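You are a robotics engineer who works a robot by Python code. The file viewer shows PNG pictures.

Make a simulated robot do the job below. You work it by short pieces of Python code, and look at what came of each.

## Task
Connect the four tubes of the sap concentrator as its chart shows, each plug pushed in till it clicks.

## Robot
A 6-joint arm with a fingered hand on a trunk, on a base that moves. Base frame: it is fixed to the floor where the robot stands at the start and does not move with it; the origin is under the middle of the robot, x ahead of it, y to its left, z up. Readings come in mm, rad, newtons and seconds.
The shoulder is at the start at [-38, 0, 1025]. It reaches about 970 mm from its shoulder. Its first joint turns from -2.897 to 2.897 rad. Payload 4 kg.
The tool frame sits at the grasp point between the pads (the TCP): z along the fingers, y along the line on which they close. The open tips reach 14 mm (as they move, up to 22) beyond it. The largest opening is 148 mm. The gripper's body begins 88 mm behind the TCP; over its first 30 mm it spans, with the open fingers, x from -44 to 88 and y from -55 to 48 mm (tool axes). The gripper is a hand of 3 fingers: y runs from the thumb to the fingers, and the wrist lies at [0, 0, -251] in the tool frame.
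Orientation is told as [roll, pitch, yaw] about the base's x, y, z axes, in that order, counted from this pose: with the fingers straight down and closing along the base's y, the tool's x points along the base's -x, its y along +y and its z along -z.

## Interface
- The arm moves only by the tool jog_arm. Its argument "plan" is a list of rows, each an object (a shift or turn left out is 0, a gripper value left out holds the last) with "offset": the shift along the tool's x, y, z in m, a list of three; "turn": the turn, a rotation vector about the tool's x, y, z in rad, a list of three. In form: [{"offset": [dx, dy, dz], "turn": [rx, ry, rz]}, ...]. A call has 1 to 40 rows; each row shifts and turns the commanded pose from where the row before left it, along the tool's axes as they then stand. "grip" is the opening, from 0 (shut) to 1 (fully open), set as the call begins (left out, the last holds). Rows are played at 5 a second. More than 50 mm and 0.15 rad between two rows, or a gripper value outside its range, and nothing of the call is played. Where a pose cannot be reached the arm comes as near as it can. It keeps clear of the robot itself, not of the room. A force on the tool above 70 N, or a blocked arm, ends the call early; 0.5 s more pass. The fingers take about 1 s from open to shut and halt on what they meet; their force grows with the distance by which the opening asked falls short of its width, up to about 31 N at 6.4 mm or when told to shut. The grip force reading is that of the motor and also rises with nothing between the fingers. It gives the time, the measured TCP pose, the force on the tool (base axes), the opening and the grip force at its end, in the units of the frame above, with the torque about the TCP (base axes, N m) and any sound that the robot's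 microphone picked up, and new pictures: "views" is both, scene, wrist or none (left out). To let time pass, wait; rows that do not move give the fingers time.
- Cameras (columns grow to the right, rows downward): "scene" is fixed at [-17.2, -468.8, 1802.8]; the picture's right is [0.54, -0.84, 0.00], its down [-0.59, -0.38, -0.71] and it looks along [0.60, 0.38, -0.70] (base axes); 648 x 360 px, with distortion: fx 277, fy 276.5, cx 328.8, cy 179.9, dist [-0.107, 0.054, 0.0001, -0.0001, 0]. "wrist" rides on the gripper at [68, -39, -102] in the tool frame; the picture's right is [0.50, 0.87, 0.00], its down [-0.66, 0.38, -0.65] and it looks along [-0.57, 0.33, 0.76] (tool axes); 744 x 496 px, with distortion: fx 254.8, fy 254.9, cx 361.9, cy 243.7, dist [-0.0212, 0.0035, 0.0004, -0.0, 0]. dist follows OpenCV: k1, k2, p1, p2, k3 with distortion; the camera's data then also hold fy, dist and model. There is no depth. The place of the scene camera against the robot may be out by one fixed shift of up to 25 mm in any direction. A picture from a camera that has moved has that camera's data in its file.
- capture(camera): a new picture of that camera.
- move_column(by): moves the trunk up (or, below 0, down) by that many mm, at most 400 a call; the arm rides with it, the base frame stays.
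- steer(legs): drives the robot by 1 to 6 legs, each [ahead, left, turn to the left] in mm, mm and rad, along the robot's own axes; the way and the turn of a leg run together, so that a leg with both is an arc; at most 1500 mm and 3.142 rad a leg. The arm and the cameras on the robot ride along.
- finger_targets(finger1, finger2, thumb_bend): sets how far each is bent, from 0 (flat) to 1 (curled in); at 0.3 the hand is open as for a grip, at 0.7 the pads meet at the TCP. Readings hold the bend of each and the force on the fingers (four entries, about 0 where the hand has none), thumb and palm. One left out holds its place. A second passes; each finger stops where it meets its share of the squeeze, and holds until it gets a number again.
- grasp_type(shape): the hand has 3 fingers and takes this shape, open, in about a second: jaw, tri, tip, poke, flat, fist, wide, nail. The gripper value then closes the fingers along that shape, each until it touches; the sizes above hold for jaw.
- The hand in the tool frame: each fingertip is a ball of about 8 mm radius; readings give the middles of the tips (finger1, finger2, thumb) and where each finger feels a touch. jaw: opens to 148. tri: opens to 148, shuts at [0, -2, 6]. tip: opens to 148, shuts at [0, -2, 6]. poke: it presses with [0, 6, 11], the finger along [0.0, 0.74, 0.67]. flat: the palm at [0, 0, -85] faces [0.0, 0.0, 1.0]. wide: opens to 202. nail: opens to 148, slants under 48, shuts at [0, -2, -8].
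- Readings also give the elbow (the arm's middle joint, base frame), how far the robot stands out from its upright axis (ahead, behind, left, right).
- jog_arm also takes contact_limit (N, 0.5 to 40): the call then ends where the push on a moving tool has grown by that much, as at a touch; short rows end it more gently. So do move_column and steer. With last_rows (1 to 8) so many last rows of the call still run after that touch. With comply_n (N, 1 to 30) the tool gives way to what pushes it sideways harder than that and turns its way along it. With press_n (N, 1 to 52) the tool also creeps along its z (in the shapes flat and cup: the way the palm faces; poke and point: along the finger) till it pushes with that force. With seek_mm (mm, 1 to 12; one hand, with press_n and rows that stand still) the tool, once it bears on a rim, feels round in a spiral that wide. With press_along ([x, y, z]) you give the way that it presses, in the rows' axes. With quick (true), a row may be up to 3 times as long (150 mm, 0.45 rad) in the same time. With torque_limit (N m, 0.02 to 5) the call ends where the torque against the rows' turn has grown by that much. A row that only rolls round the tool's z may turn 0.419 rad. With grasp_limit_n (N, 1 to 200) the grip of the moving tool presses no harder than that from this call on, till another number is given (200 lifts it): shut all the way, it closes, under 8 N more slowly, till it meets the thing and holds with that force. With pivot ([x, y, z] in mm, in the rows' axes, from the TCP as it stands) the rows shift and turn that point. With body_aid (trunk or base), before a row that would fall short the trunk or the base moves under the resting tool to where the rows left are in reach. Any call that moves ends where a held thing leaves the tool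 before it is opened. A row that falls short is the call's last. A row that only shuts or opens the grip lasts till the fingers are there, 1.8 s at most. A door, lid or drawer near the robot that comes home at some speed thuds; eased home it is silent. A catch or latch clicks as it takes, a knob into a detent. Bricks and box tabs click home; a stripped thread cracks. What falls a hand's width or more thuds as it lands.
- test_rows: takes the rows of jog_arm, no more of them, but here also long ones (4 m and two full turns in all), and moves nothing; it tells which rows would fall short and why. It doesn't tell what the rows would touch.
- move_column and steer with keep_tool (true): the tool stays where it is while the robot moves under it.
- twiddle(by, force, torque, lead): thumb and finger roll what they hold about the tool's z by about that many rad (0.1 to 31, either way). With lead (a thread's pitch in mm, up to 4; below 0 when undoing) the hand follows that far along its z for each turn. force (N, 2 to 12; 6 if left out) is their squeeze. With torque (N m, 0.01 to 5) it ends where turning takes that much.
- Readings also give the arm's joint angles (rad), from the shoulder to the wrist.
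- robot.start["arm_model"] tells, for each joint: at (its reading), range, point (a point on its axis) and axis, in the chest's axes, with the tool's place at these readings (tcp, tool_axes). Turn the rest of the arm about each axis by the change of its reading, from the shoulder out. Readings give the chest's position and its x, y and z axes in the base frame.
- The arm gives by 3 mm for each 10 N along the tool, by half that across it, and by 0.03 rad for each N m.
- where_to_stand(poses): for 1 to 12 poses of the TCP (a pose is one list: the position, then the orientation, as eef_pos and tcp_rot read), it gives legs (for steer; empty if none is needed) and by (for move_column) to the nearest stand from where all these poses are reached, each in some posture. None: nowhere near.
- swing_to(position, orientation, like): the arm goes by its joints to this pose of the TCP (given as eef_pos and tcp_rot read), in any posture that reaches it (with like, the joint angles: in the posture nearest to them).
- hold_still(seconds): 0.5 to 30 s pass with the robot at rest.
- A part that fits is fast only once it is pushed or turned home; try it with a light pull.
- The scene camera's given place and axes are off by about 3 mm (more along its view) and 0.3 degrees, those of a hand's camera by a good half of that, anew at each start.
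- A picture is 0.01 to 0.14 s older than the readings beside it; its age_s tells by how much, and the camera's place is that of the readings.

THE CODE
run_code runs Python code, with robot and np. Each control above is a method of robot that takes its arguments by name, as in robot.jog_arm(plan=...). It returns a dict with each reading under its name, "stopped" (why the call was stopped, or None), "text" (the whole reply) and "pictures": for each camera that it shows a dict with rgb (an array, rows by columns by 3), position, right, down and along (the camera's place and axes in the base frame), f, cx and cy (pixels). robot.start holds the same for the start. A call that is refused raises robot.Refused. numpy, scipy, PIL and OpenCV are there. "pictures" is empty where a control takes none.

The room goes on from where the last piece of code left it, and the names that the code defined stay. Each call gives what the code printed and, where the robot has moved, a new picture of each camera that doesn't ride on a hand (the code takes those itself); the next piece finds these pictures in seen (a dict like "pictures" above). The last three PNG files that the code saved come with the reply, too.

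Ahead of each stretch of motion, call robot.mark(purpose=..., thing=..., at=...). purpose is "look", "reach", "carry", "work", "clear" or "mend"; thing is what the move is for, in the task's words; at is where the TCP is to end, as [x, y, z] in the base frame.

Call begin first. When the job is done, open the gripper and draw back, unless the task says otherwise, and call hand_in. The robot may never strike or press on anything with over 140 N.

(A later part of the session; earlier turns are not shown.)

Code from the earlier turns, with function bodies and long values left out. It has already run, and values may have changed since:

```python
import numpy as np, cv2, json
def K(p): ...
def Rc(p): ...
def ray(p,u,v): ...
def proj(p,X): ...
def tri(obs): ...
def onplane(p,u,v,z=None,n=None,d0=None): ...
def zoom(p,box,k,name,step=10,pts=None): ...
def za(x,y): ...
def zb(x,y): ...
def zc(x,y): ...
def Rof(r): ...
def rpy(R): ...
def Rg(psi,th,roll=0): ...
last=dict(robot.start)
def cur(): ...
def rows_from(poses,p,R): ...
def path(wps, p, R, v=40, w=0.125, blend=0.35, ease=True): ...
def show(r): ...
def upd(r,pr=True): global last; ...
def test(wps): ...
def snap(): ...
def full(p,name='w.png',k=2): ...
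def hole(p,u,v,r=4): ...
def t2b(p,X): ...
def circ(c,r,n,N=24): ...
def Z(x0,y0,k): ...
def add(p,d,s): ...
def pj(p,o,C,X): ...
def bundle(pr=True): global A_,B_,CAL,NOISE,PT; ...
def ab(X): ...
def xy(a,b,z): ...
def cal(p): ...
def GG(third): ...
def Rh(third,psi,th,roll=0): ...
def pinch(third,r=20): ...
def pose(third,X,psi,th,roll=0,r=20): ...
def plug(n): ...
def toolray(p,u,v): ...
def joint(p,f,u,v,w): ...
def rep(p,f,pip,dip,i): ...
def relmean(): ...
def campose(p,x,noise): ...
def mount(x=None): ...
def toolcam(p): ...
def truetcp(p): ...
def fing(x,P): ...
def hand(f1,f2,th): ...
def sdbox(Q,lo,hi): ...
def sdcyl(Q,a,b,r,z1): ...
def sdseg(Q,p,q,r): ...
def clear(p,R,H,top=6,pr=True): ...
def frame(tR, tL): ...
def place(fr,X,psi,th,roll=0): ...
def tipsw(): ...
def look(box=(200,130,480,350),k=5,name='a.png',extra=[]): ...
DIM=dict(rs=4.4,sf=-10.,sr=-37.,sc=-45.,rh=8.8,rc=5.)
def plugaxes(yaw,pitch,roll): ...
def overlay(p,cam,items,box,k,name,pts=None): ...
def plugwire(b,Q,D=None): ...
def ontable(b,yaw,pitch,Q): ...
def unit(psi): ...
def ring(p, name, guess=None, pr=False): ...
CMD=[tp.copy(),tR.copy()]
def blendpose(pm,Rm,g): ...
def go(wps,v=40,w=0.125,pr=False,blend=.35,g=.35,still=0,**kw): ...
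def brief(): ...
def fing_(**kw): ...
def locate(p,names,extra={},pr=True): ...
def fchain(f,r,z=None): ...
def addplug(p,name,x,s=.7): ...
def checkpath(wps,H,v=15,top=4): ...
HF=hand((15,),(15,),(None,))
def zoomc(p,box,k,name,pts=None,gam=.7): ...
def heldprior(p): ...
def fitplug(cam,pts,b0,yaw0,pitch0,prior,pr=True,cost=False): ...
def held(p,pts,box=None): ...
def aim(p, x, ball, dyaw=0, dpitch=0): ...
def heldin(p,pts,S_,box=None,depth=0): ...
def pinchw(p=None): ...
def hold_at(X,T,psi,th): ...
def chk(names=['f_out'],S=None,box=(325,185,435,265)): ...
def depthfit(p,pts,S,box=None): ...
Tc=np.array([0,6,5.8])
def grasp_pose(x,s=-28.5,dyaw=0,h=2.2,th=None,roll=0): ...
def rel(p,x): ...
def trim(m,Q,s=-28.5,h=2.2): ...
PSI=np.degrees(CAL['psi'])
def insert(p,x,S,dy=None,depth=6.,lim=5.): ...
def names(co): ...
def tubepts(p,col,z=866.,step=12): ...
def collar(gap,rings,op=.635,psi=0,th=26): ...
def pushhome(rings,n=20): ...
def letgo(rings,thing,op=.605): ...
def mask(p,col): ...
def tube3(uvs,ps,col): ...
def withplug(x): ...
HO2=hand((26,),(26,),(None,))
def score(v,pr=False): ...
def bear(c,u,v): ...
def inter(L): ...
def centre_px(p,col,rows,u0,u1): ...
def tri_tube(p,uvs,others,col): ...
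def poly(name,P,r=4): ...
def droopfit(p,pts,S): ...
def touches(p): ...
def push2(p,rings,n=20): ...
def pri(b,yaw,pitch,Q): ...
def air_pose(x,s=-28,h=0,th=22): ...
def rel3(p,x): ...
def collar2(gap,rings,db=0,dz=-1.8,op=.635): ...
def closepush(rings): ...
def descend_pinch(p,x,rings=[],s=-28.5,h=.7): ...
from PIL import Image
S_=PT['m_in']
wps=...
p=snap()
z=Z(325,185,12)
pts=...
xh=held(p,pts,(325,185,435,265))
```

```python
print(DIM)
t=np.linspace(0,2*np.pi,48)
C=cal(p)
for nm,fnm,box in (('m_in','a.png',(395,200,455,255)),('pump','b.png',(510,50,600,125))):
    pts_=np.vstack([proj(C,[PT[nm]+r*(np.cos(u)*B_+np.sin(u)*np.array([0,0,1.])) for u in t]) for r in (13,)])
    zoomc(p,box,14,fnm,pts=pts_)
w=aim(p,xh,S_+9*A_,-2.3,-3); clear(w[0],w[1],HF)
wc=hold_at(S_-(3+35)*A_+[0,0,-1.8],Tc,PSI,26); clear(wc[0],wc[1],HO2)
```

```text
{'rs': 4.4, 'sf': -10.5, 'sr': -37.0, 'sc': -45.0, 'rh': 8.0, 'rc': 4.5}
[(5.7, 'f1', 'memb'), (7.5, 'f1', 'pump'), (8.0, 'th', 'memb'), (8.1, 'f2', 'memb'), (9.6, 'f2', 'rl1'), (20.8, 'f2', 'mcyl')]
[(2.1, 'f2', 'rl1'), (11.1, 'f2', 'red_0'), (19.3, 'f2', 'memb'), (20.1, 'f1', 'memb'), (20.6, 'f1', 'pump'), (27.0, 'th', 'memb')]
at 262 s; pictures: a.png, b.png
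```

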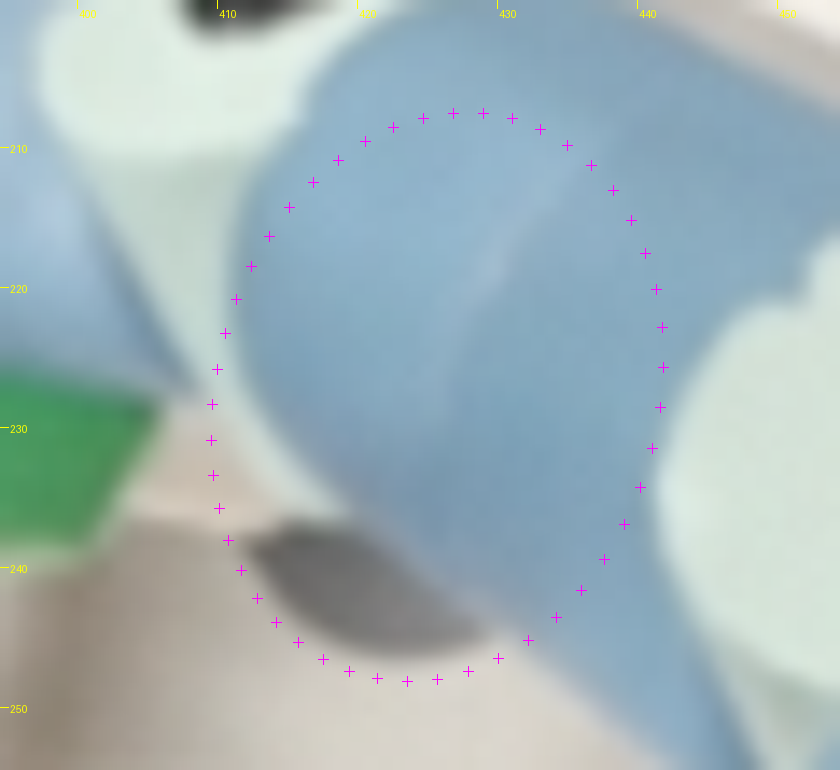

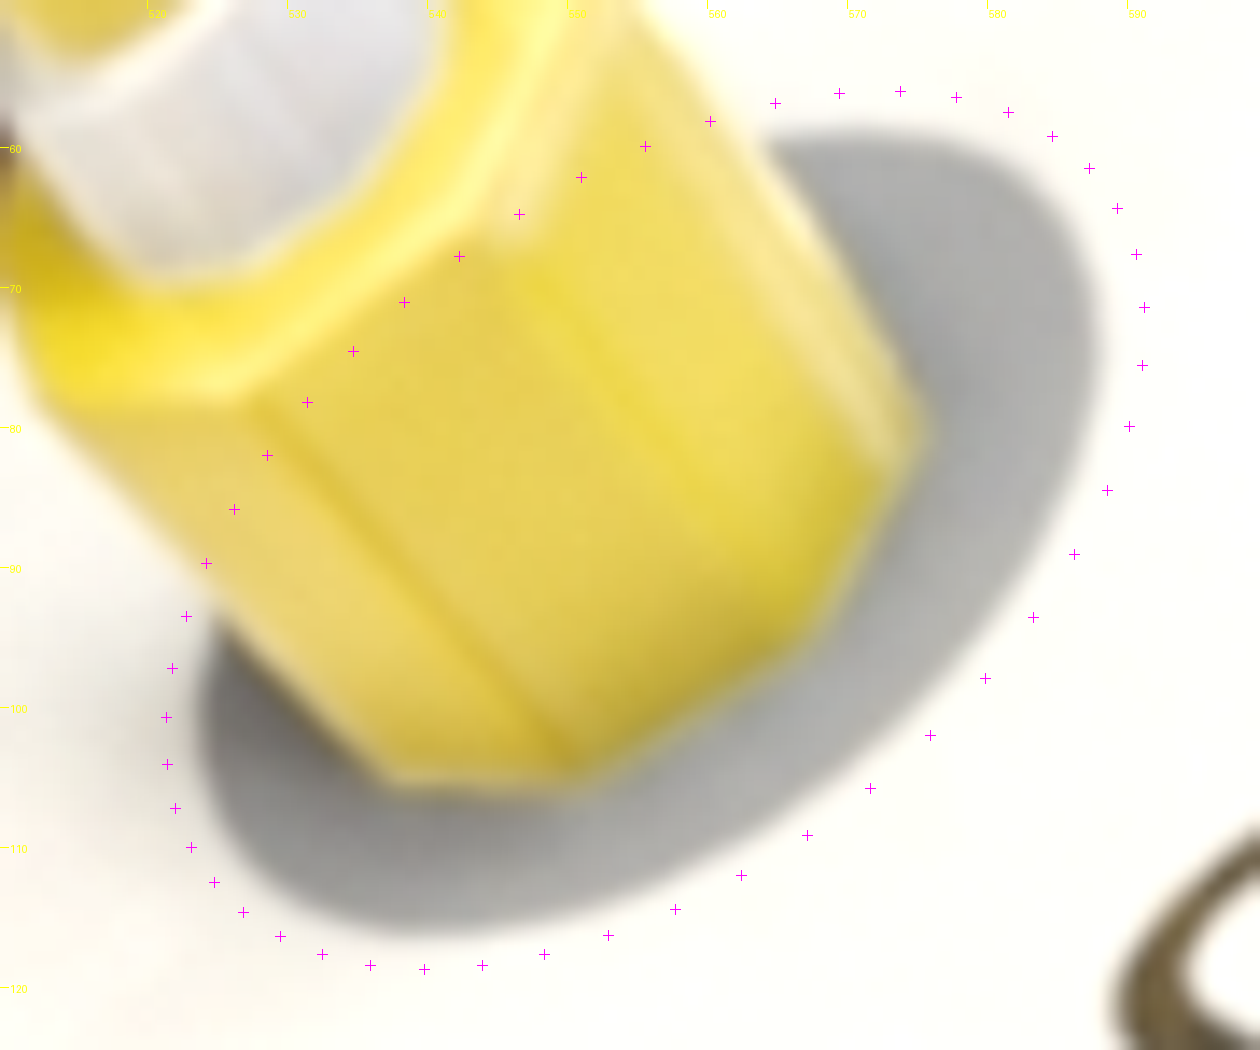

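```python
insert(p,xh,S_,dy=-2.3,depth=9,lim=6)
p=chk(['pump']); p111=p
print(last['finger forces'],last['touch'],last['fingertips'])
```

```text
err [-1.4 -1.5  0.4] [2.8 3.2 4.5] t 263.5 F(ab) [-4.2 -0.3  0.4] ff [9.1, 9.6, 0.1, 0.1, 0.1, 0.0] tips [[12.1, 5.6, 7.1], [-13.3, 6.2, 8.8], [0.9, 27.8, -37.6]]
   >> touch: [[5.8, 6.1, 9.2], [-8.7, 5.3, 8.9], -]
hand-cmd [-0.6 -0.5  0.6] pinch-socket [-23.7   0.7  -0.4] moment [-0.02, 0.01, -0.03]
[9.1, 9.6, 0.1, 0.1, 0.1, 0.0] [[5.8, 6.1, 9.2], [-8.7, 5.3, 8.9], None] [[12.1, 5.6, 7.1], [-13.3, 6.2, 8.8], [0.9, 27.8, -37.6]]
at 264 s; pictures: scene, a.png
```

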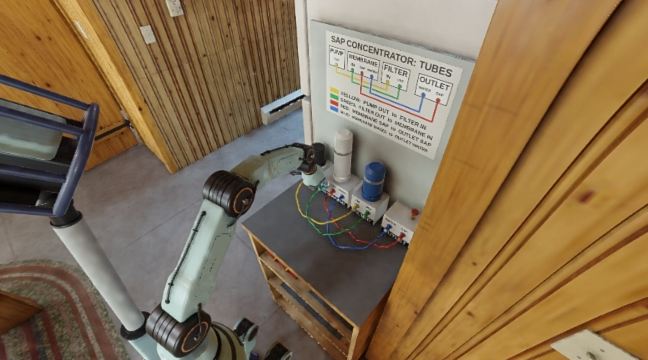

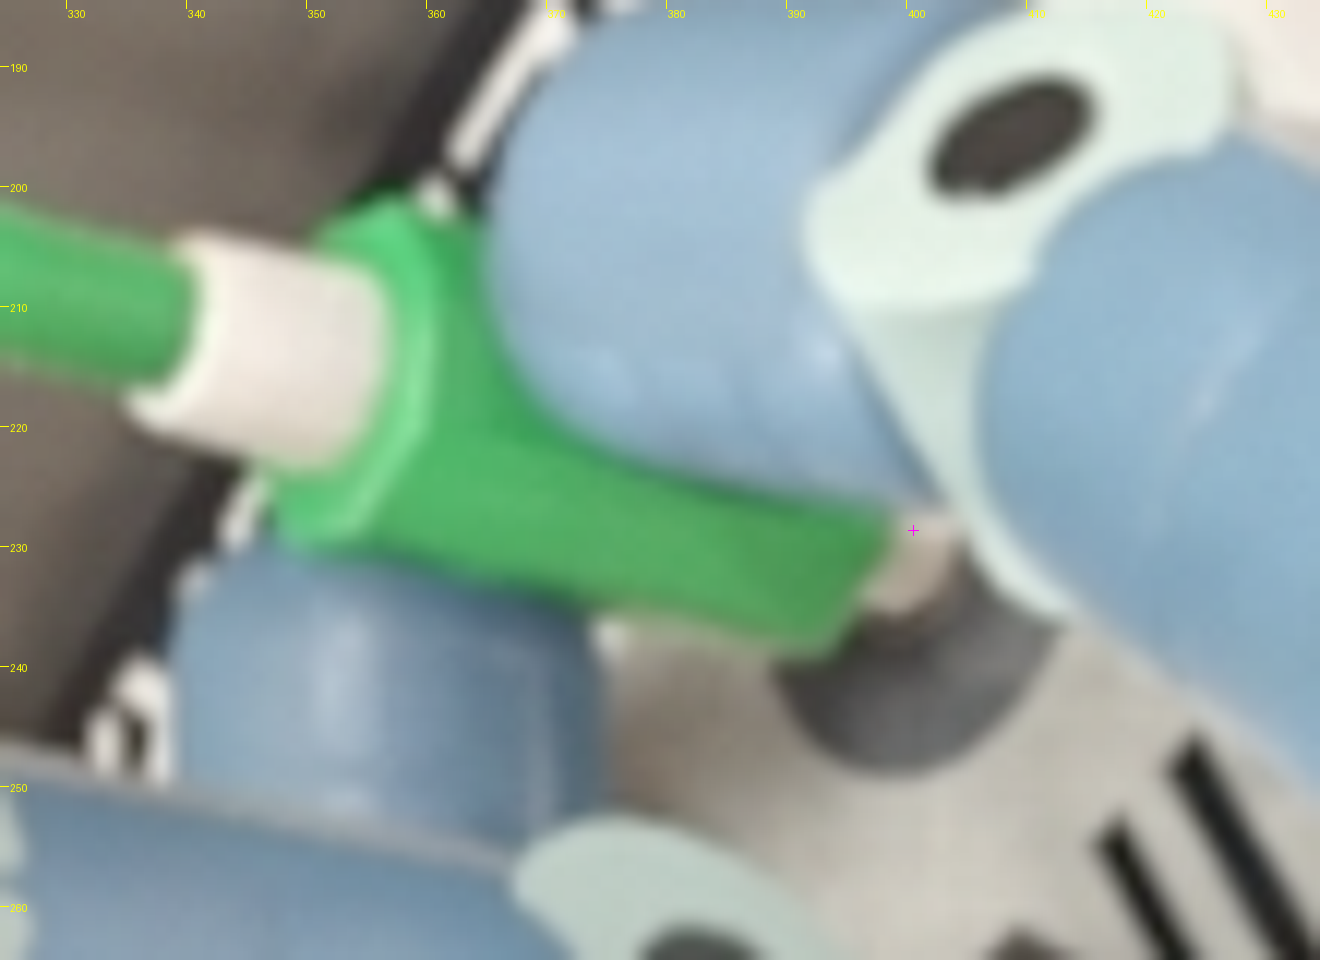

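```python
z=Z(325,185,12)
pts=dict(body=[z(420,200),z(480,584),z(640,617),z(760,644)],
 col=[z(220,232),z(320,252),z(190,438),z(280,466)],
 colfront=[z(389,345),z(374,415)],colrear=[z(199,305),z(186,360)],bodyfront=[z(888,545),z(857,605)])
xd=depthfit(p,pts,S_,(325,185,435,265))
print(Tc)
```

```text
fit [690.5   6.8 920.6 -10.5   2.4] res [ 0.1 -0.1 -0.2 -0.2 -0.4 -0.1 -0.3 -0.   0.4  0.5 -0.4 -0.4 -0.1  0. ] prior [ 1.5 -1.2 -0.5  1.2] sd [0.5 0.3 0.2 0.7 1. ]
ball-socket [ 3.4  0.4 -0.2] yaw -1.0520822723340704 pitch 2.4309316480193064 gap body-face 7.100800739627158
[0.  6.  5.8]
at 264 s; pictures: b.png
```

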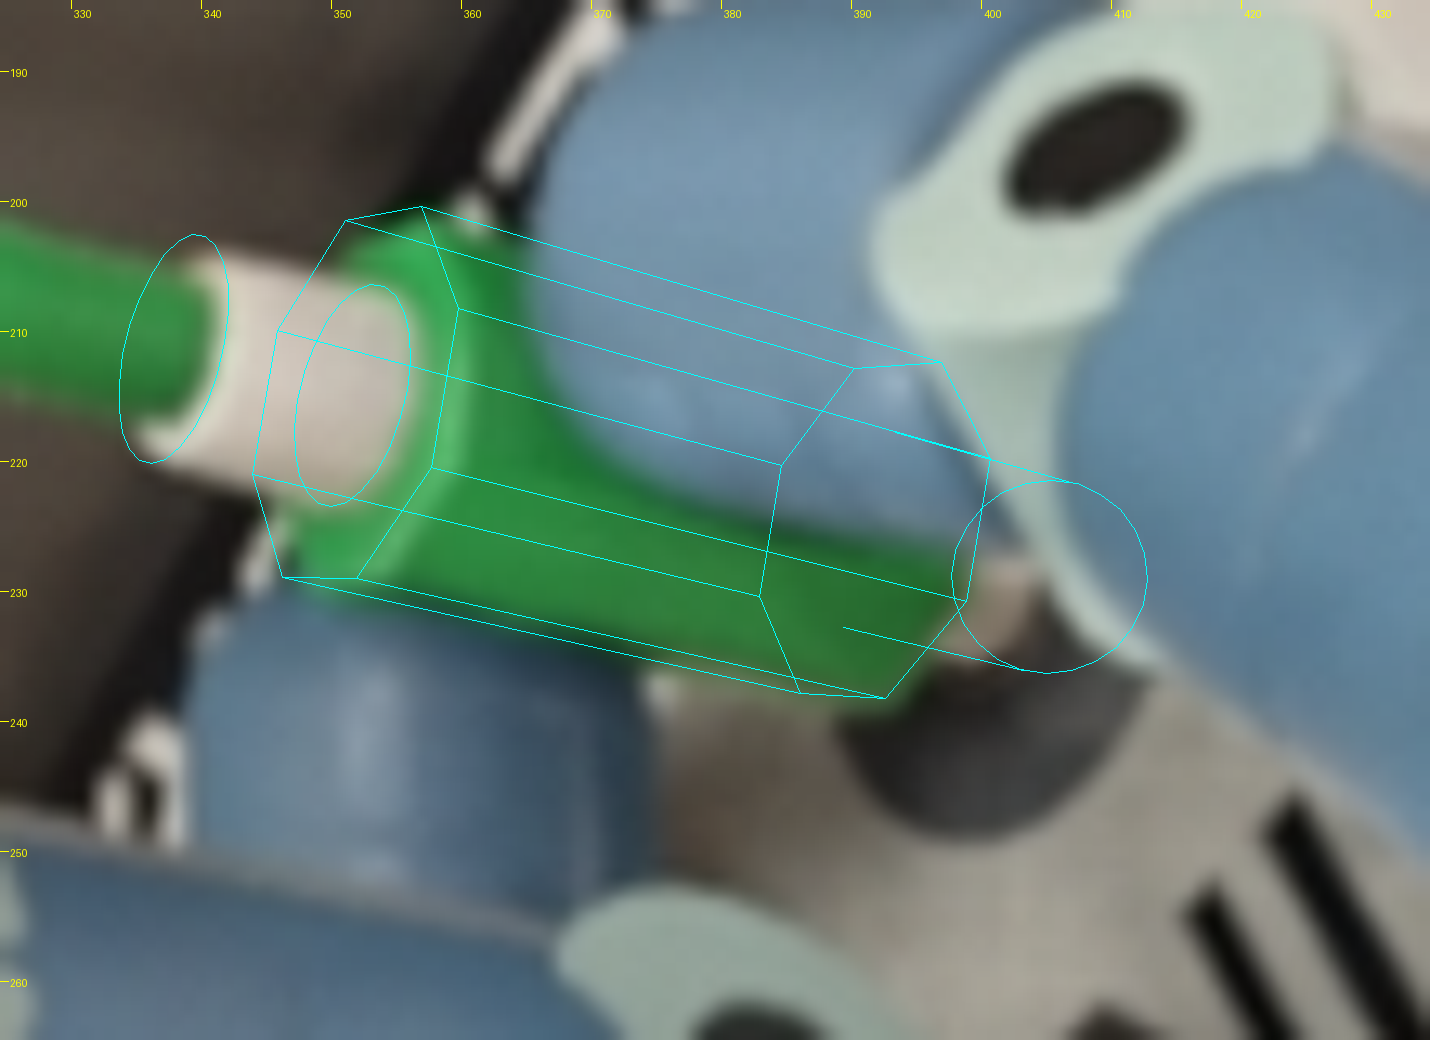

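```python
robot.mark(purpose='work',thing='green plug into MEMBRANE IN',at=list(CMD[0]+3.5*A_))
go([(CMD[0]+3.5*A_,CMD[1])],v=3,g=0,contact_limit=4.5)
p=chk(['pump']); p112=p
print(last['finger forces'],last['touch'],last['fingertips'])
```

```text
err [-1.9 -1.1  0.4] [2.4 1.2 4.5] t 264.4 F(ab) [-5.8 -1.   0.8] ff [9.7, 10.0, 0.1, 0.1, 0.1, 0.0] tips [[11.2, 4.8, 6.4], [-13.1, 5.0, 7.8], [0.9, 27.8, -37.6]]
   >> touch: [[5.3, 5.5, 7.8], [-8.7, 4.5, 8.8], -]
hand-cmd [-2.1 -0.5  0.4] pinch-socket [-22.9   0.3  -0.1] moment [-0.01, 0.01, -0.02]
[9.7, 10.0, 0.1, 0.1, 0.1, 0.0] [[5.3, 5.5, 7.8], [-8.7, 4.5, 8.8], None] [[11.2, 4.8, 6.4], [-13.1, 5.0, 7.8], [0.9, 27.8, -37.6]]
at 264 s; pictures: scene, a.png
```

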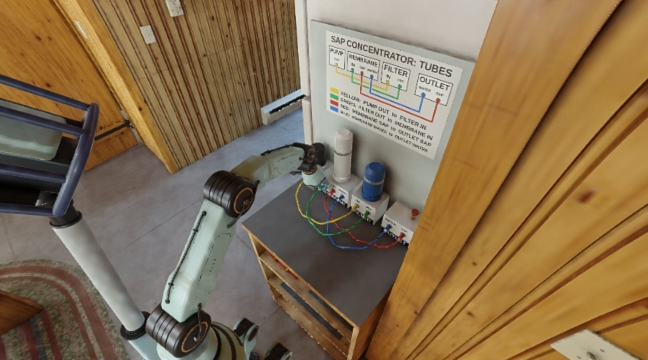

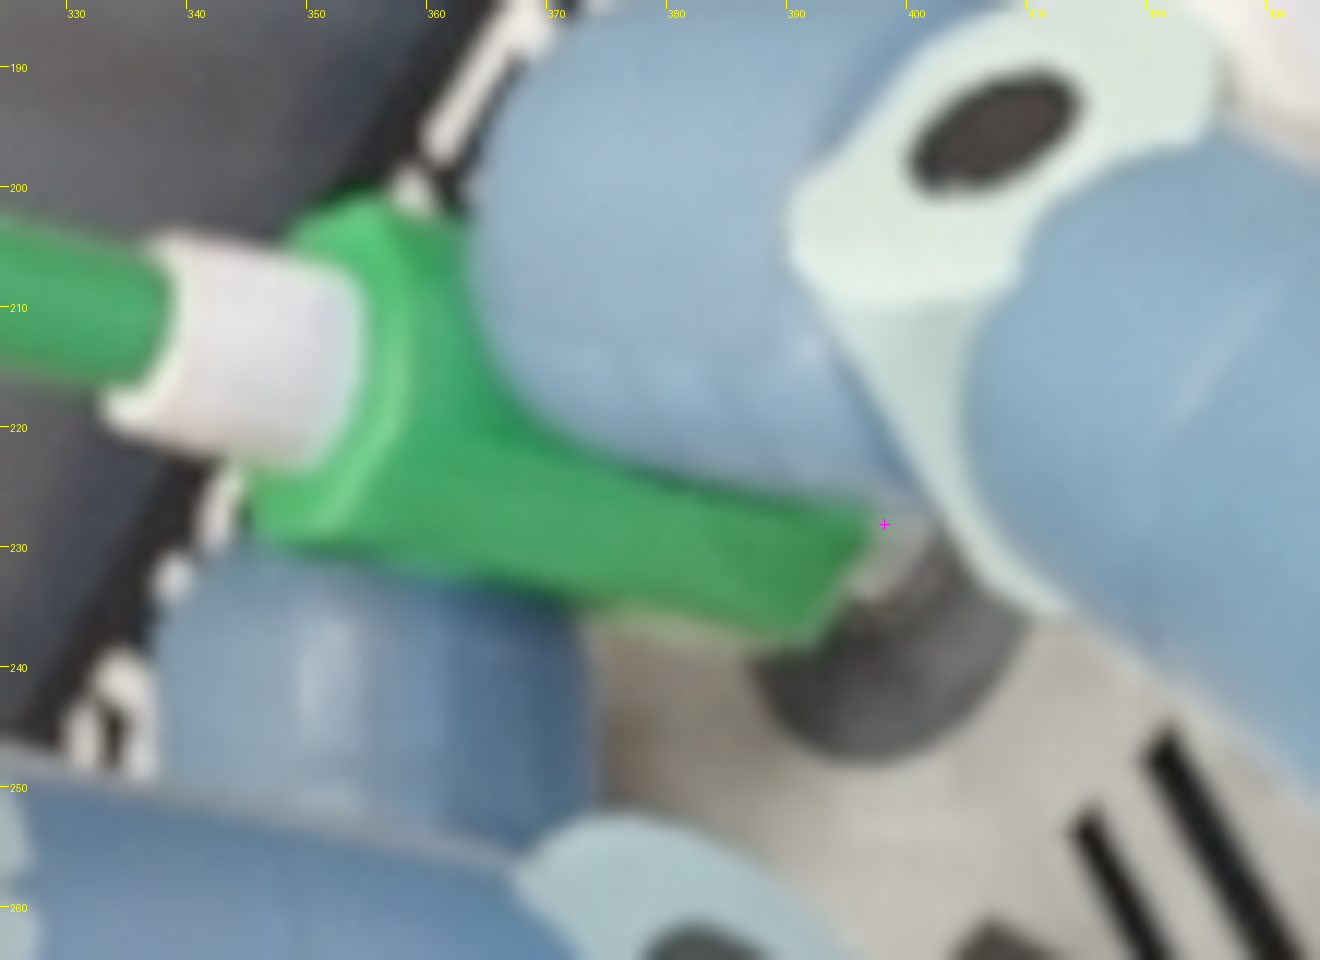

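```python
pts=dict(body=[z(395,198),z(460,582),z(620,613),z(740,637)],
 col=[z(200,234),z(300,252),z(170,438),z(260,464)],
 colfront=[z(366,345),z(350,415)],colrear=[z(176,305),z(163,360)],bodyfront=[z(866,542),z(836,600)])
xd=depthfit(p,pts,S_,(325,185,435,265))
names=sorted([k for k in globals() if k[0]=='p' and k[1:].isdigit()],key=lambda k:int(k[1:]))
out=[]
for k in names:
    q=globals()[k]
    try:
        if not isinstance(q,dict): continue
        tp,tR=truetcp(q); X=ab(tp+tR@np.array([0,5,7.]))
        if X[0]>645 and abs(X[2]-921)<6: out.append((k,X.round(1).tolist()))
    except Exception as e: pass
print(out)
```

```text
fit [691.1   6.8 920.4 -10.6   1.7] res [ 0.  -0.1 -0.2 -0.3 -0.5 -0.1 -0.4 -0.1  0.4  0.5 -0.3 -0.3 -0.2 -0.1] prior [ 1.7 -1.8 -0.6  0.8] sd [0.5 0.3 0.2 0.7 0.9]
ball-socket [ 4.   0.4 -0.4] yaw -1.129003549023885 pitch 1.6915214952736664 gap body-face 6.4648449090953415
[('p24', [651.3, -211.0, 918.9]), ('p25', [653.2, -216.1, 918.9]), ('p26', [653.3, -219.5, 920.7]), ('p27', [658.3, -219.6, 921.3]), ('p28', [662.0, -219.0, 922.9]), ('p29', [662.8, -214.6, 922.7]), ('p30', [662.6, -217.0, 922.6]), ('p31', [650.7, -219.2, 920.7]), ('p35', [646.9, -216.8, 921.1]), ('p42', [650.0, 19.1, 923.1]), ('p47', [656.5, 19.2, 925.0]), ('p48', [658.5, 18.4, 924.1]), ('p51', [646.4, 18.6, 921.9]), ('p59', [653.1, 71.2, 923.8]), ('p61', [646.9, 69.4, 921.4]), ('p68', [646.7, -271.3, 919.0]), ('p69', [654.5, -274.3, 922.5]), ('p71', [649.6, -276.3, 921.4]), ('p77', [646.5, -50.1, 921.7]), ('p78', [654.0, -53.7, 923.1]), ('p83', [647.6, -57.3, 920.7]), ('p90', [653.0, 206.4, 922.4]), ('p91', [657.0, 208.1, 922.7]), ('p93', [648.1, 208.7, 920.2]), ('p102', [658.8, -115.2, 923.8]), ('p104', [648.6, -113.0, 919.6]), ('p111', [651.8, 120.8, 922.4]), ('p112',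 [653.8, 120.8, 922.2])]
at 264 s; pictures: b.png
```

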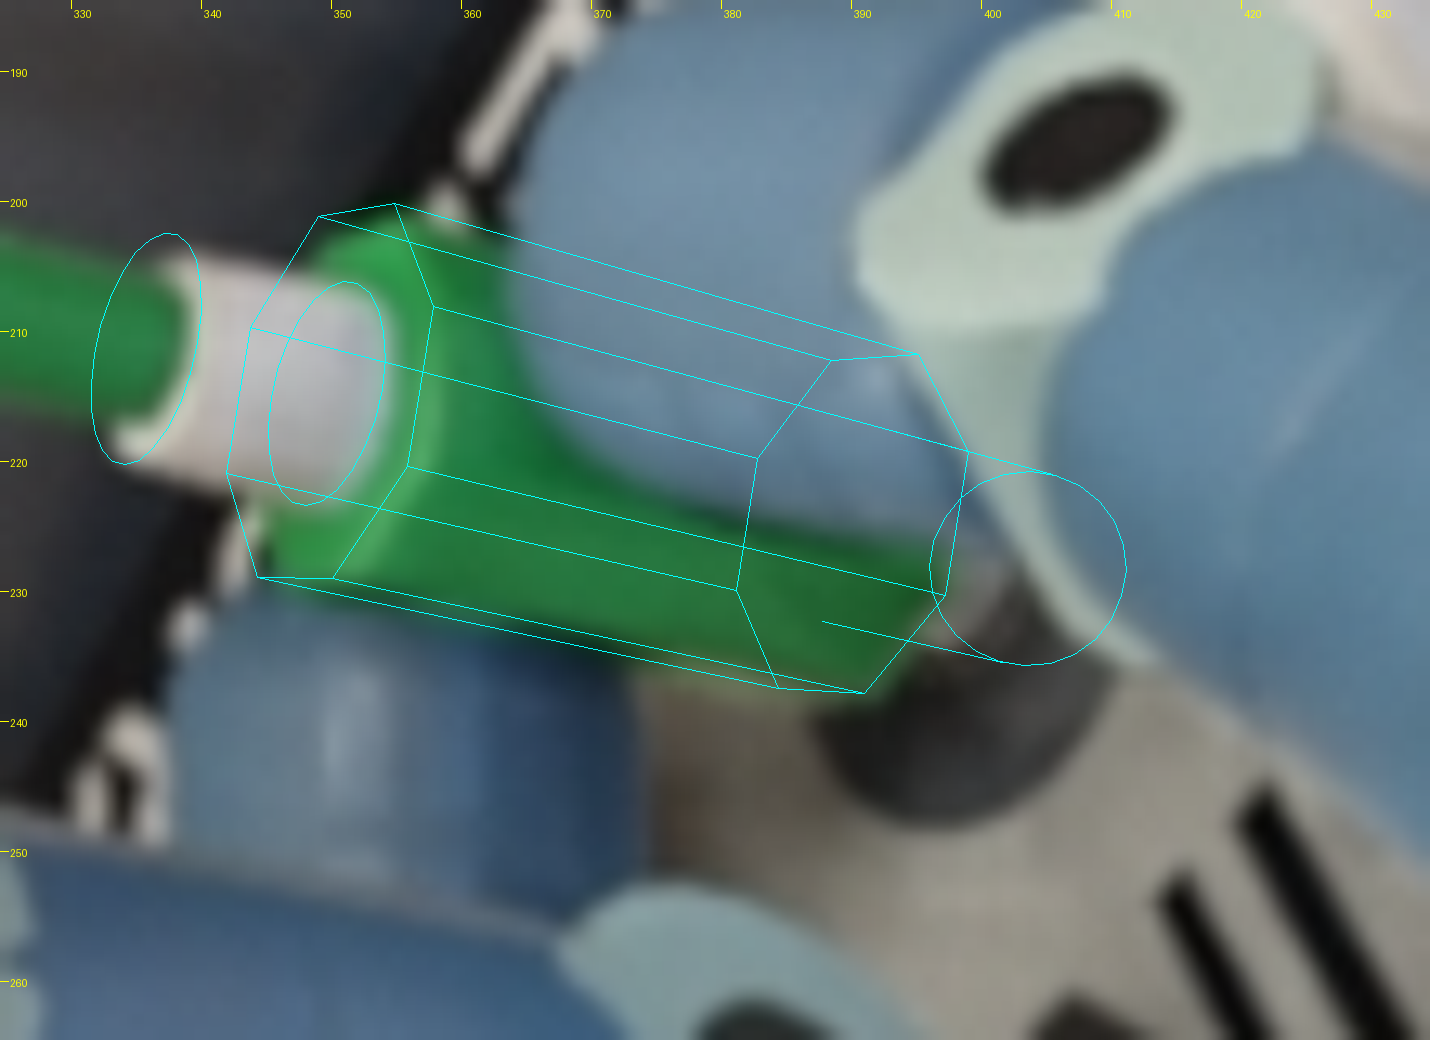

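```python
go([(CMD[0]+3.5*A_,CMD[1])],v=3,g=0,contact_limit=4.5)
p=chk(['pump']); p113=p
print(last['finger forces'],last['touch'],last['fingertips'])
```

```text
err [-2.6 -0.4  1. ] [2.8 3.2 4.5] t 265.3 F(ab) [-8.9 -0.7  1. ] ff [10.0, 10.4, 0.1, 0.0, 0.0, 0.0] tips [[11.3, 4.0, 5.7], [-12.5, 4.0, 7.3], [0.9, 27.8, -37.6]]
   >> touch: [[5.6, 3.1, 7.9], [-9.0, 3.3, 9.0], -]
hand-cmd [-2.8 -0.6  1.2] pinch-socket [-21.2   0.6   1. ] moment [-0.02, 0.07, -0.03]
[10.0, 10.4, 0.1, 0.0, 0.0, 0.0] [[5.6, 3.1, 7.9], [-9.0, 3.3, 9.0], None] [[11.3, 4.0, 5.7], [-12.5, 4.0, 7.3], [0.9, 27.8, -37.6]]
at 265 s; pictures: scene, a.png
```

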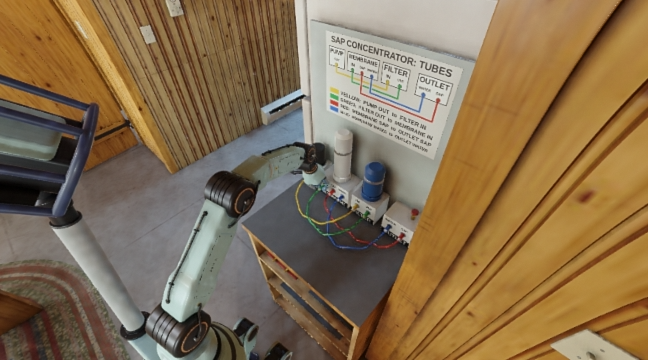

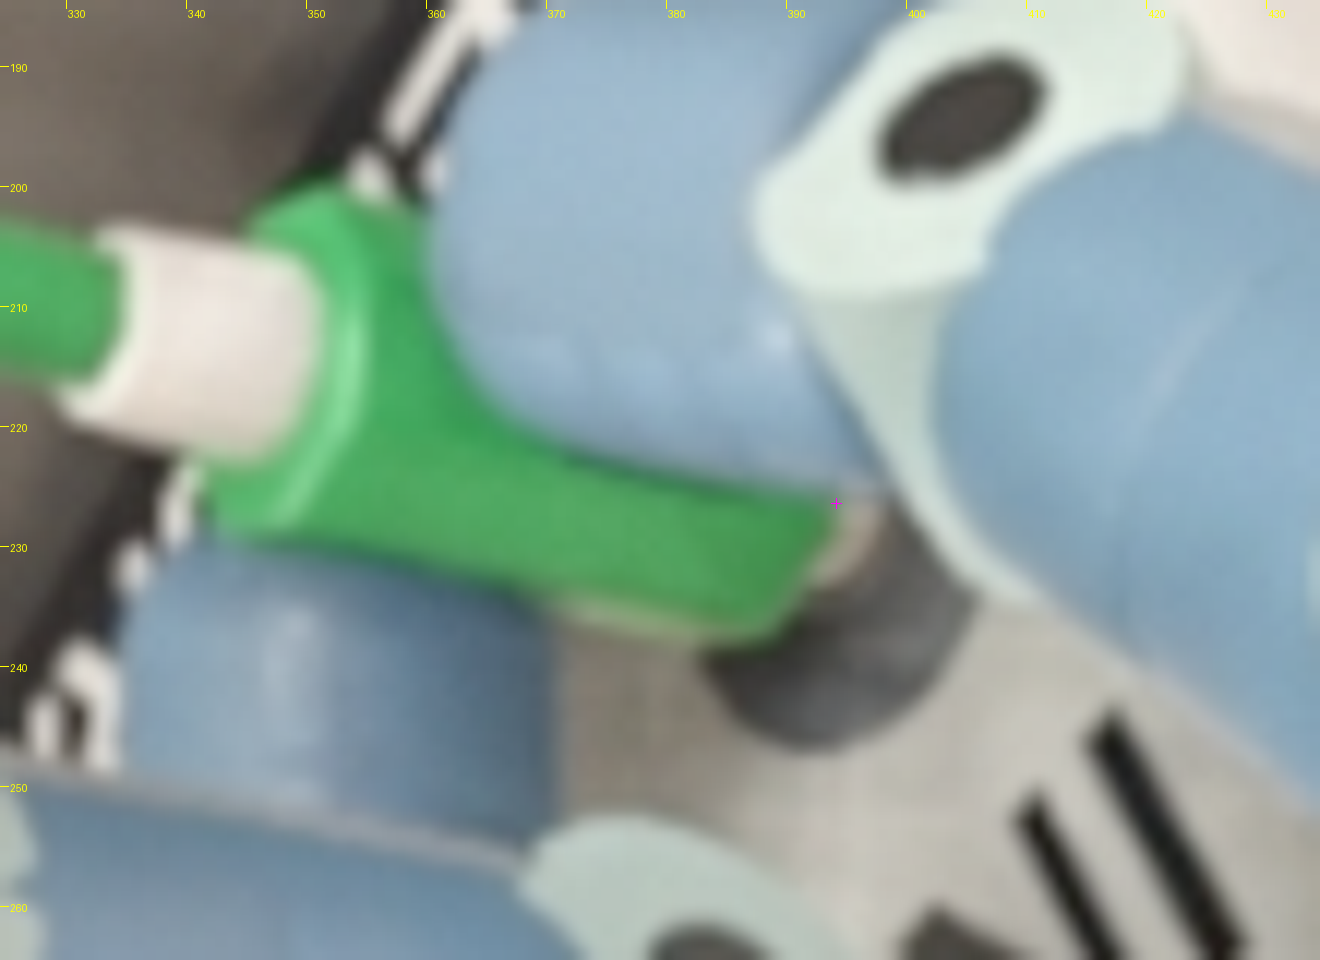

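```python
pts=dict(body=[z(350,185),z(440,574),z(580,610),z(700,640)],
 col=[z(150,226),z(250,246),z(120,431),z(215,458)],
 colfront=[z(325,335),z(309,408)],colrear=[z(130,295),z(116,352)],bodyfront=[z(832,530),z(800,592)])
xd=depthfit(p,pts,S_)
gap=float(-(xd[:3]-S_)@A_-DIM['sf'])
if gap<6.6:
    p=collar2(gap,['pump']); p114=p
```

```text
fit [692.    6.3 920.8 -10.4   1.5] res [ 0.2 -0.4 -0.1  0.2 -0.5 -0.3 -0.4 -0.1  0.5  0.5 -0.4 -0.4 -0.2 -0.1] prior [ 0.5 -0.6 -0.5  0.7] sd [0.5 0.3 0.2 0.7 1. ]
ball-socket [ 5.   0.1 -0.1] yaw -1.0044384195446163 pitch 1.4808507257955728 gap body-face 5.545126932533326
t 266.5 F(ab) [-1.7 -0.1  0.3] ff [0.1, 0.0, 0.0, 0.1, 0.0, 0.0] tips [[18.5, 10.1, 5.8], [-17.3, 10.3, 4.8], [0.4, 27.3, -38.8]]
   bend [0.63, 0.63, 1.0]
err [-0.4 -1.1  0.6] [-0.2 -1.2  0.4] t 267.8 F(ab) [0.7 0.4 0.8] ff [0.0, 0.1, 0.0, 0.0, 0.0, 0.0] tips [[18.5, 10.1, 5.8], [-17.3, 10.3, 4.8], [-0.2, 27.6, -38.7]]
hand-cmd [ 0.  -1.   0.3] pinch-socket [-36.8  -0.4  -0.5] moment [-0.01, 0.0, 0.0]
at 268 s; pictures: scene, a.png
```

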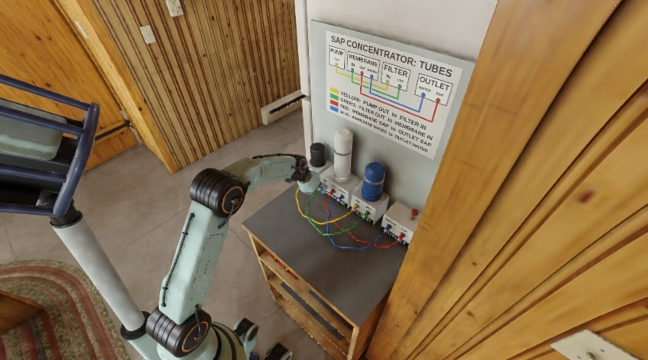

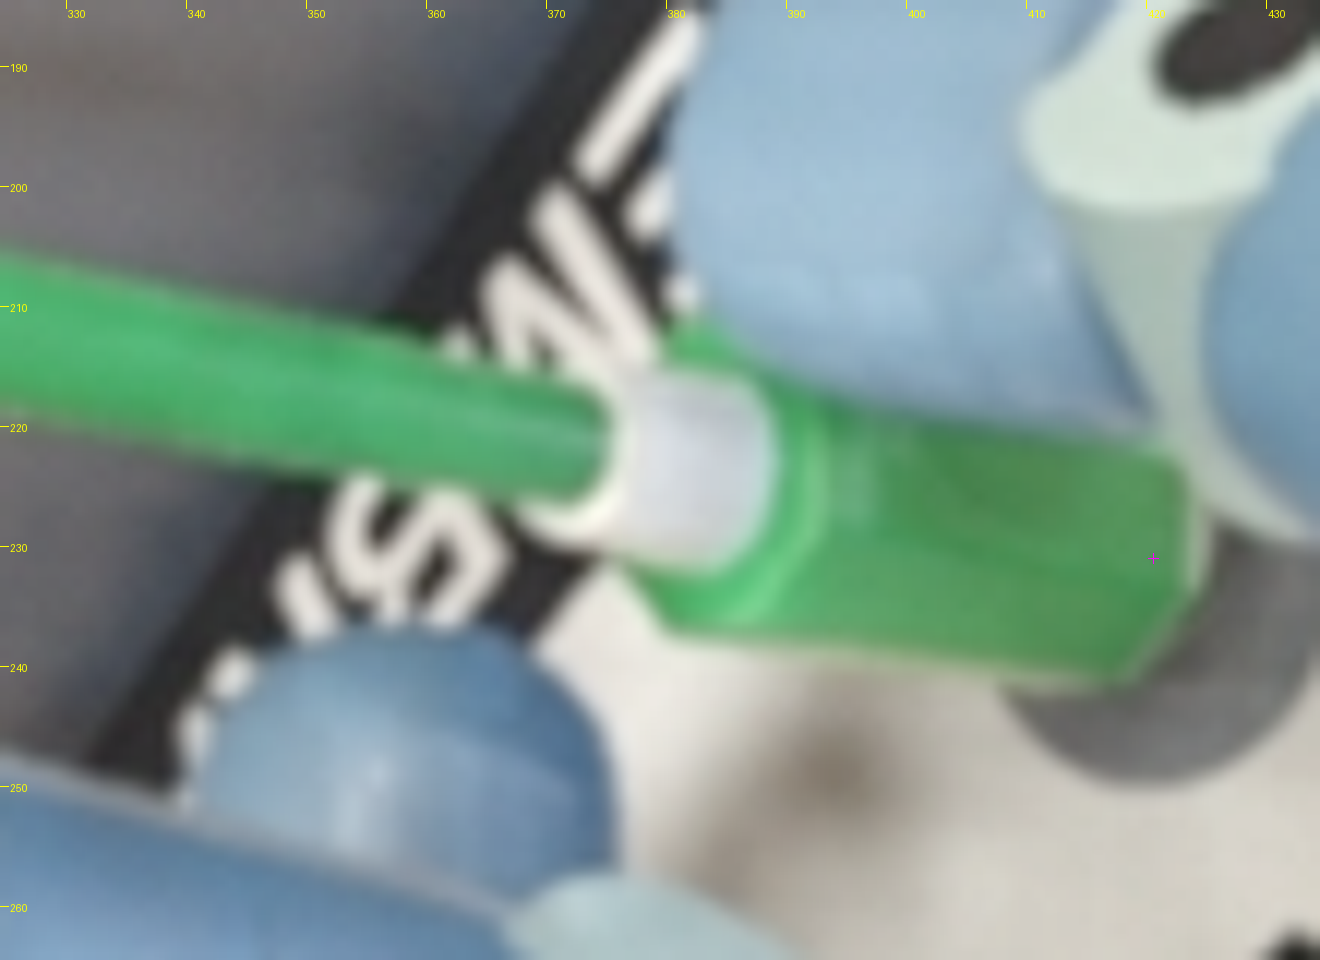

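```python
pts=dict(body=[z(700,638),z(860,657),z(1040,682)],
 col=[z(660,365),z(720,376),z(570,547),z(660,570)],
 colfront=[z(778,460),z(762,525)],colrear=[z(613,440),z(602,480)],bodyfront=[z(1192,540),z(1165,635)])
def pri(b,yaw,pitch,Q):
    e=Q[:,0]; X=b+e*((S_-b)@A_)/(e@A_)-S_
    return [X@B_/.3,X[2]/.3,(yaw-PSI)/4,(pitch-3)/4]
xd=fitplug(cal(p),pts,S_+6*A_,PSI,0,pri)
Q=plugaxes(xd[3],xd[4],0)
print('collar',ab(xd[:3]-41*Q[:,0]-S_),'gap',-(xd[:3]-S_)@A_-DIM['sf'],'yaw',xd[3]-PSI,'pitch',xd[4])
tp,tR=truetcp(p); print('closed tips mid',ab(tp+tR@Tc-S_))
overlay(p,cal(p),[(xd[:3],Q)],(335,185,445,265),12,'b.png')
```

```text
fit [691.8   6.4 920.6  -9.7   2.1] res [-0.3 -0.3 -0.3 -0.4 -0.4 -0.4  0.   0.7  0.7 -0.4 -0.5 -0.4 -0. ] prior [ 0.7 -1.3 -0.1 -0.2] sd [0.6 0.3 0.2 0.6 0.7]
collar [-36.2   0.4  -1.7] gap 5.725719500847332 yaw -0.30666093145458007 pitch 2.1180393479912407
closed tips mid [-40.5  -1.   -1.5]
at 268 s; pictures: b.png
```

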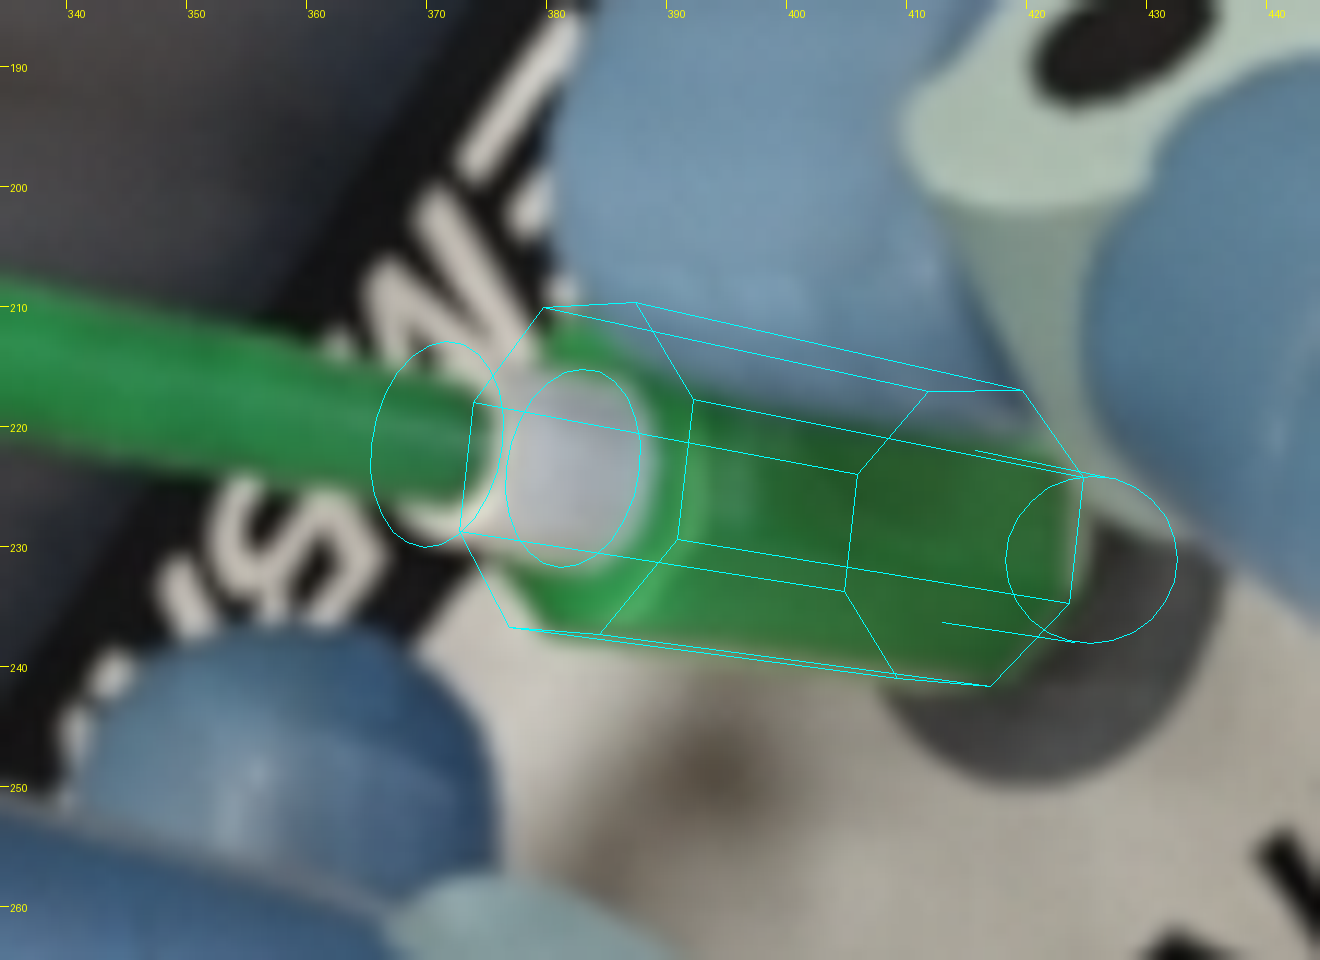

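```python
robot.mark(purpose='work',thing='green plug: push home in MEMBRANE IN',at=list(CMD[0]+18*A_))
p=closepush(['pump']); p115=p
print(last['text'][:900] if 'text' in last else '')
```

```text
t 269.0 F(ab) [1.2 0.2 0.1] ff [3.6, 3.3, 0.1, 0.1, 0.0, 0.0] tips [[8.5, 4.1, 5.8], [-10.7, 5.3, 6.4], [0.0, 28.0, -40.7]]
   >> touch: [[4.5, 6.3, 7.4], [-4.5, 7.0, 6.6], -]
   bend [0.69, 0.68, 1.0]
hand-cmd [ 1.  -1.   0.2] pinch-socket [-40.3  -2.1  -3.8] moment [-0.01, 0.01, -0.01]
tips  [[-41.2, 7.5, -2.5], [-39.9, -11.7, -2.5]] touch [[-38.5, 3.5, -2.9], [-38.2, -5.5, -1.9]]
sep 19.24681791881453 dz 0.9000000000000004
err [-3.1 -1.   1.3] [-1.4  4.1  2.4] t 270.9 F(ab) [-8.6  2.7  0. ] ff [5.4, 4.1, 0.0, 0.1, 0.1, 0.0] tips [[9.3, 0.5, 5.3], [-10.3, -0.7, 4.3], [0.0, 28.0, -40.7]]
   >> touch: [[5.7, 4.0, 6.2], [-8.5, 3.1, 6.8], -]
   >> heard: snap
hand-cmd [-2.5 -0.6  0.8] pinch-socket [-28.7   0.6  -1.9] moment [0.03, 0.08, 0.01]
tips  [[-28.2, 10.4, -0.8], [-29.7, -9.2, -0.4]] touch [[-24.7, 6.8, -0.1], [-25.2, -7.4, -1.0]]
clock: 270.9
eef_pos: [656.0, 12.9, 925.1]
tcp_rot: [0.45, -0.002, -1.733]
wrist_force: [-8.0, 4.1, 0.0]
moment: [0.03, 0.08, 0.01]
finger_gap: 38.6
grip_force: 5.1
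shape: fingers
bend: [0.7, 0.7, 1.0]
finger forces: [5.4, 4.1, 0.0, 0.1, 0.1, 0.0]
fingertips: [[9.3, 0.5, 5.3], [-10.3, -0.7, 4.3], [0.0, 28.0, -40.7]]
touch: [[5.7, 4.0, 6.2], [-8.5, 3.1, 6.8], -]
joint angles: [-0.056, 0.508, 0.0, 1.391, -0.182, 0.623, 0.339]
elbow: [230.3, 10.5, 1289.3]
joints allow a turn about the tool's z of: [2.618, -3.316]
trunk travel left (down, up): [-175.0, 142.0]
robot x, y, heading: [1.5, 0.8, -0.0]
stands out: [679.0, 313.0, 362.0, 260.0]
chest position: [-68.6, 0.1, 1030.2]
chest axes: [[0.9824, 0.0, -0.187], [0.0, 1.0, -0.0002], [0.187, 0.0002, 0.9824]]
heard: snap
at 271 s; pictures: scene, a.png
```

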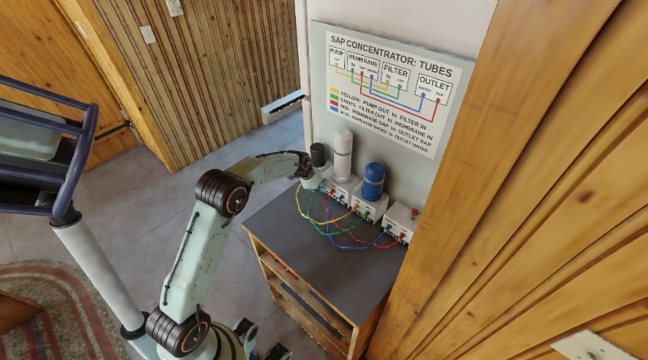

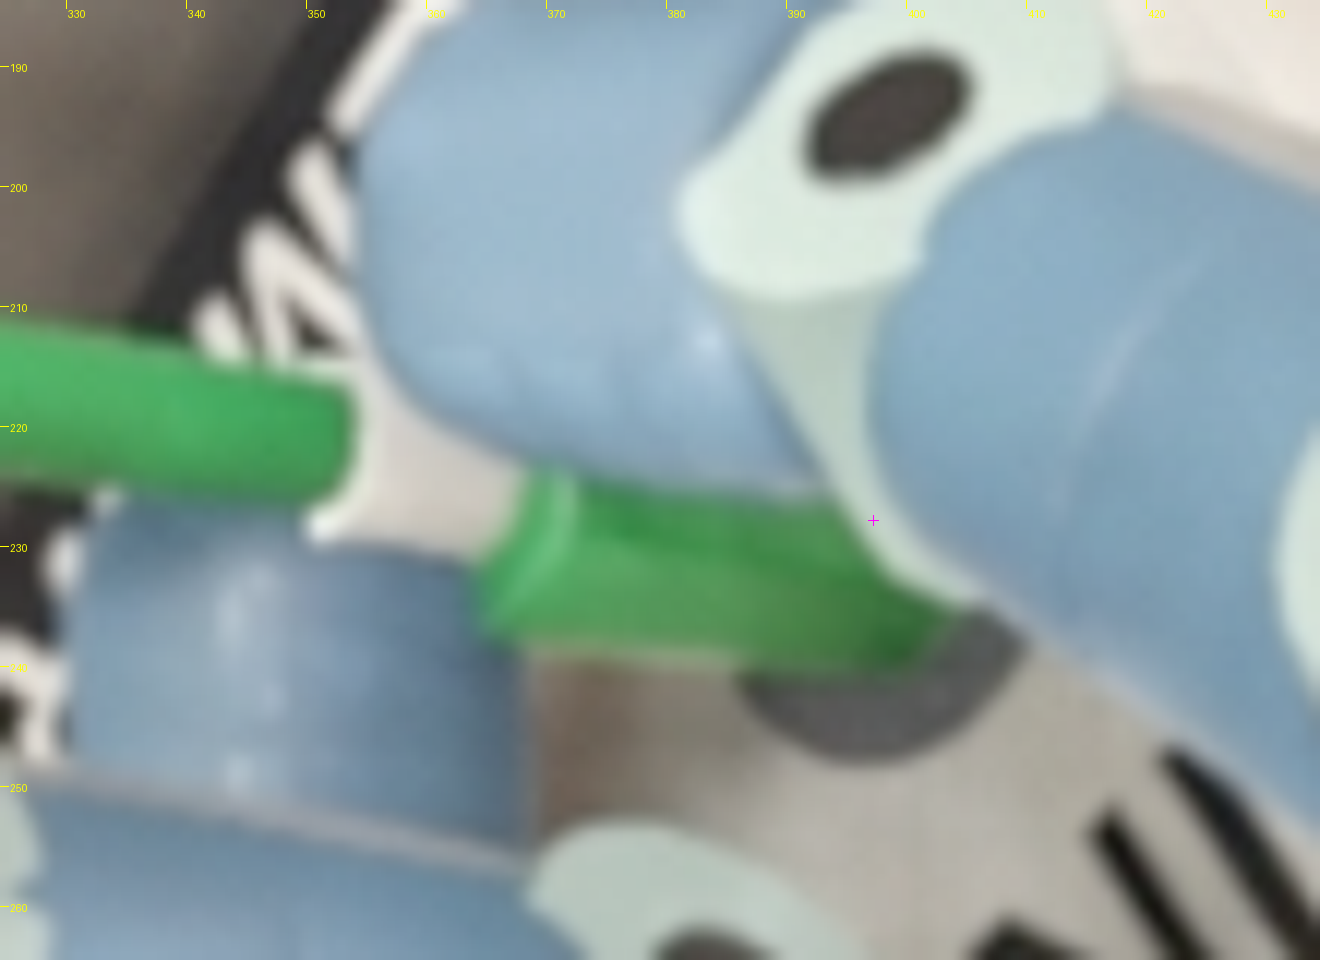

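```python
p=letgo(['pump'],'green plug (left end)',op=.62); p116=p
Image.fromarray(p['rgb']).save('b.png')
```

```text
STOPPED stopped in row 4: the held thing left the tool; the commanded pose is now the measured one
t 272.7 F(ab) [-3.9 -0.9 -0.6] ff [0.1, 0.1, 0.1, 0.0, 0.1, 0.1] tips [[8.8, 1.4, 5.3], [-9.5, 1.9, 6.0], [0.5, 29.2, -39.3]]
t 273.9 F(ab) [-0.7 -0.1 -0. ] ff [0.0, 0.0, 0.0, 0.0, 0.0, 0.1] tips [[20.0, 10.6, 4.6], [-20.1, 11.0, 6.5], [0.5, 29.2, -39.3]]
   bend [0.62, 0.62, 1.0]
hand-cmd [ 1.8 -0.3 -0. ] pinch-socket [-29.7   0.8   1.9] moment [0.04, 0.02, 0.02]
at 274 s; pictures: scene, a.png, b.png
```

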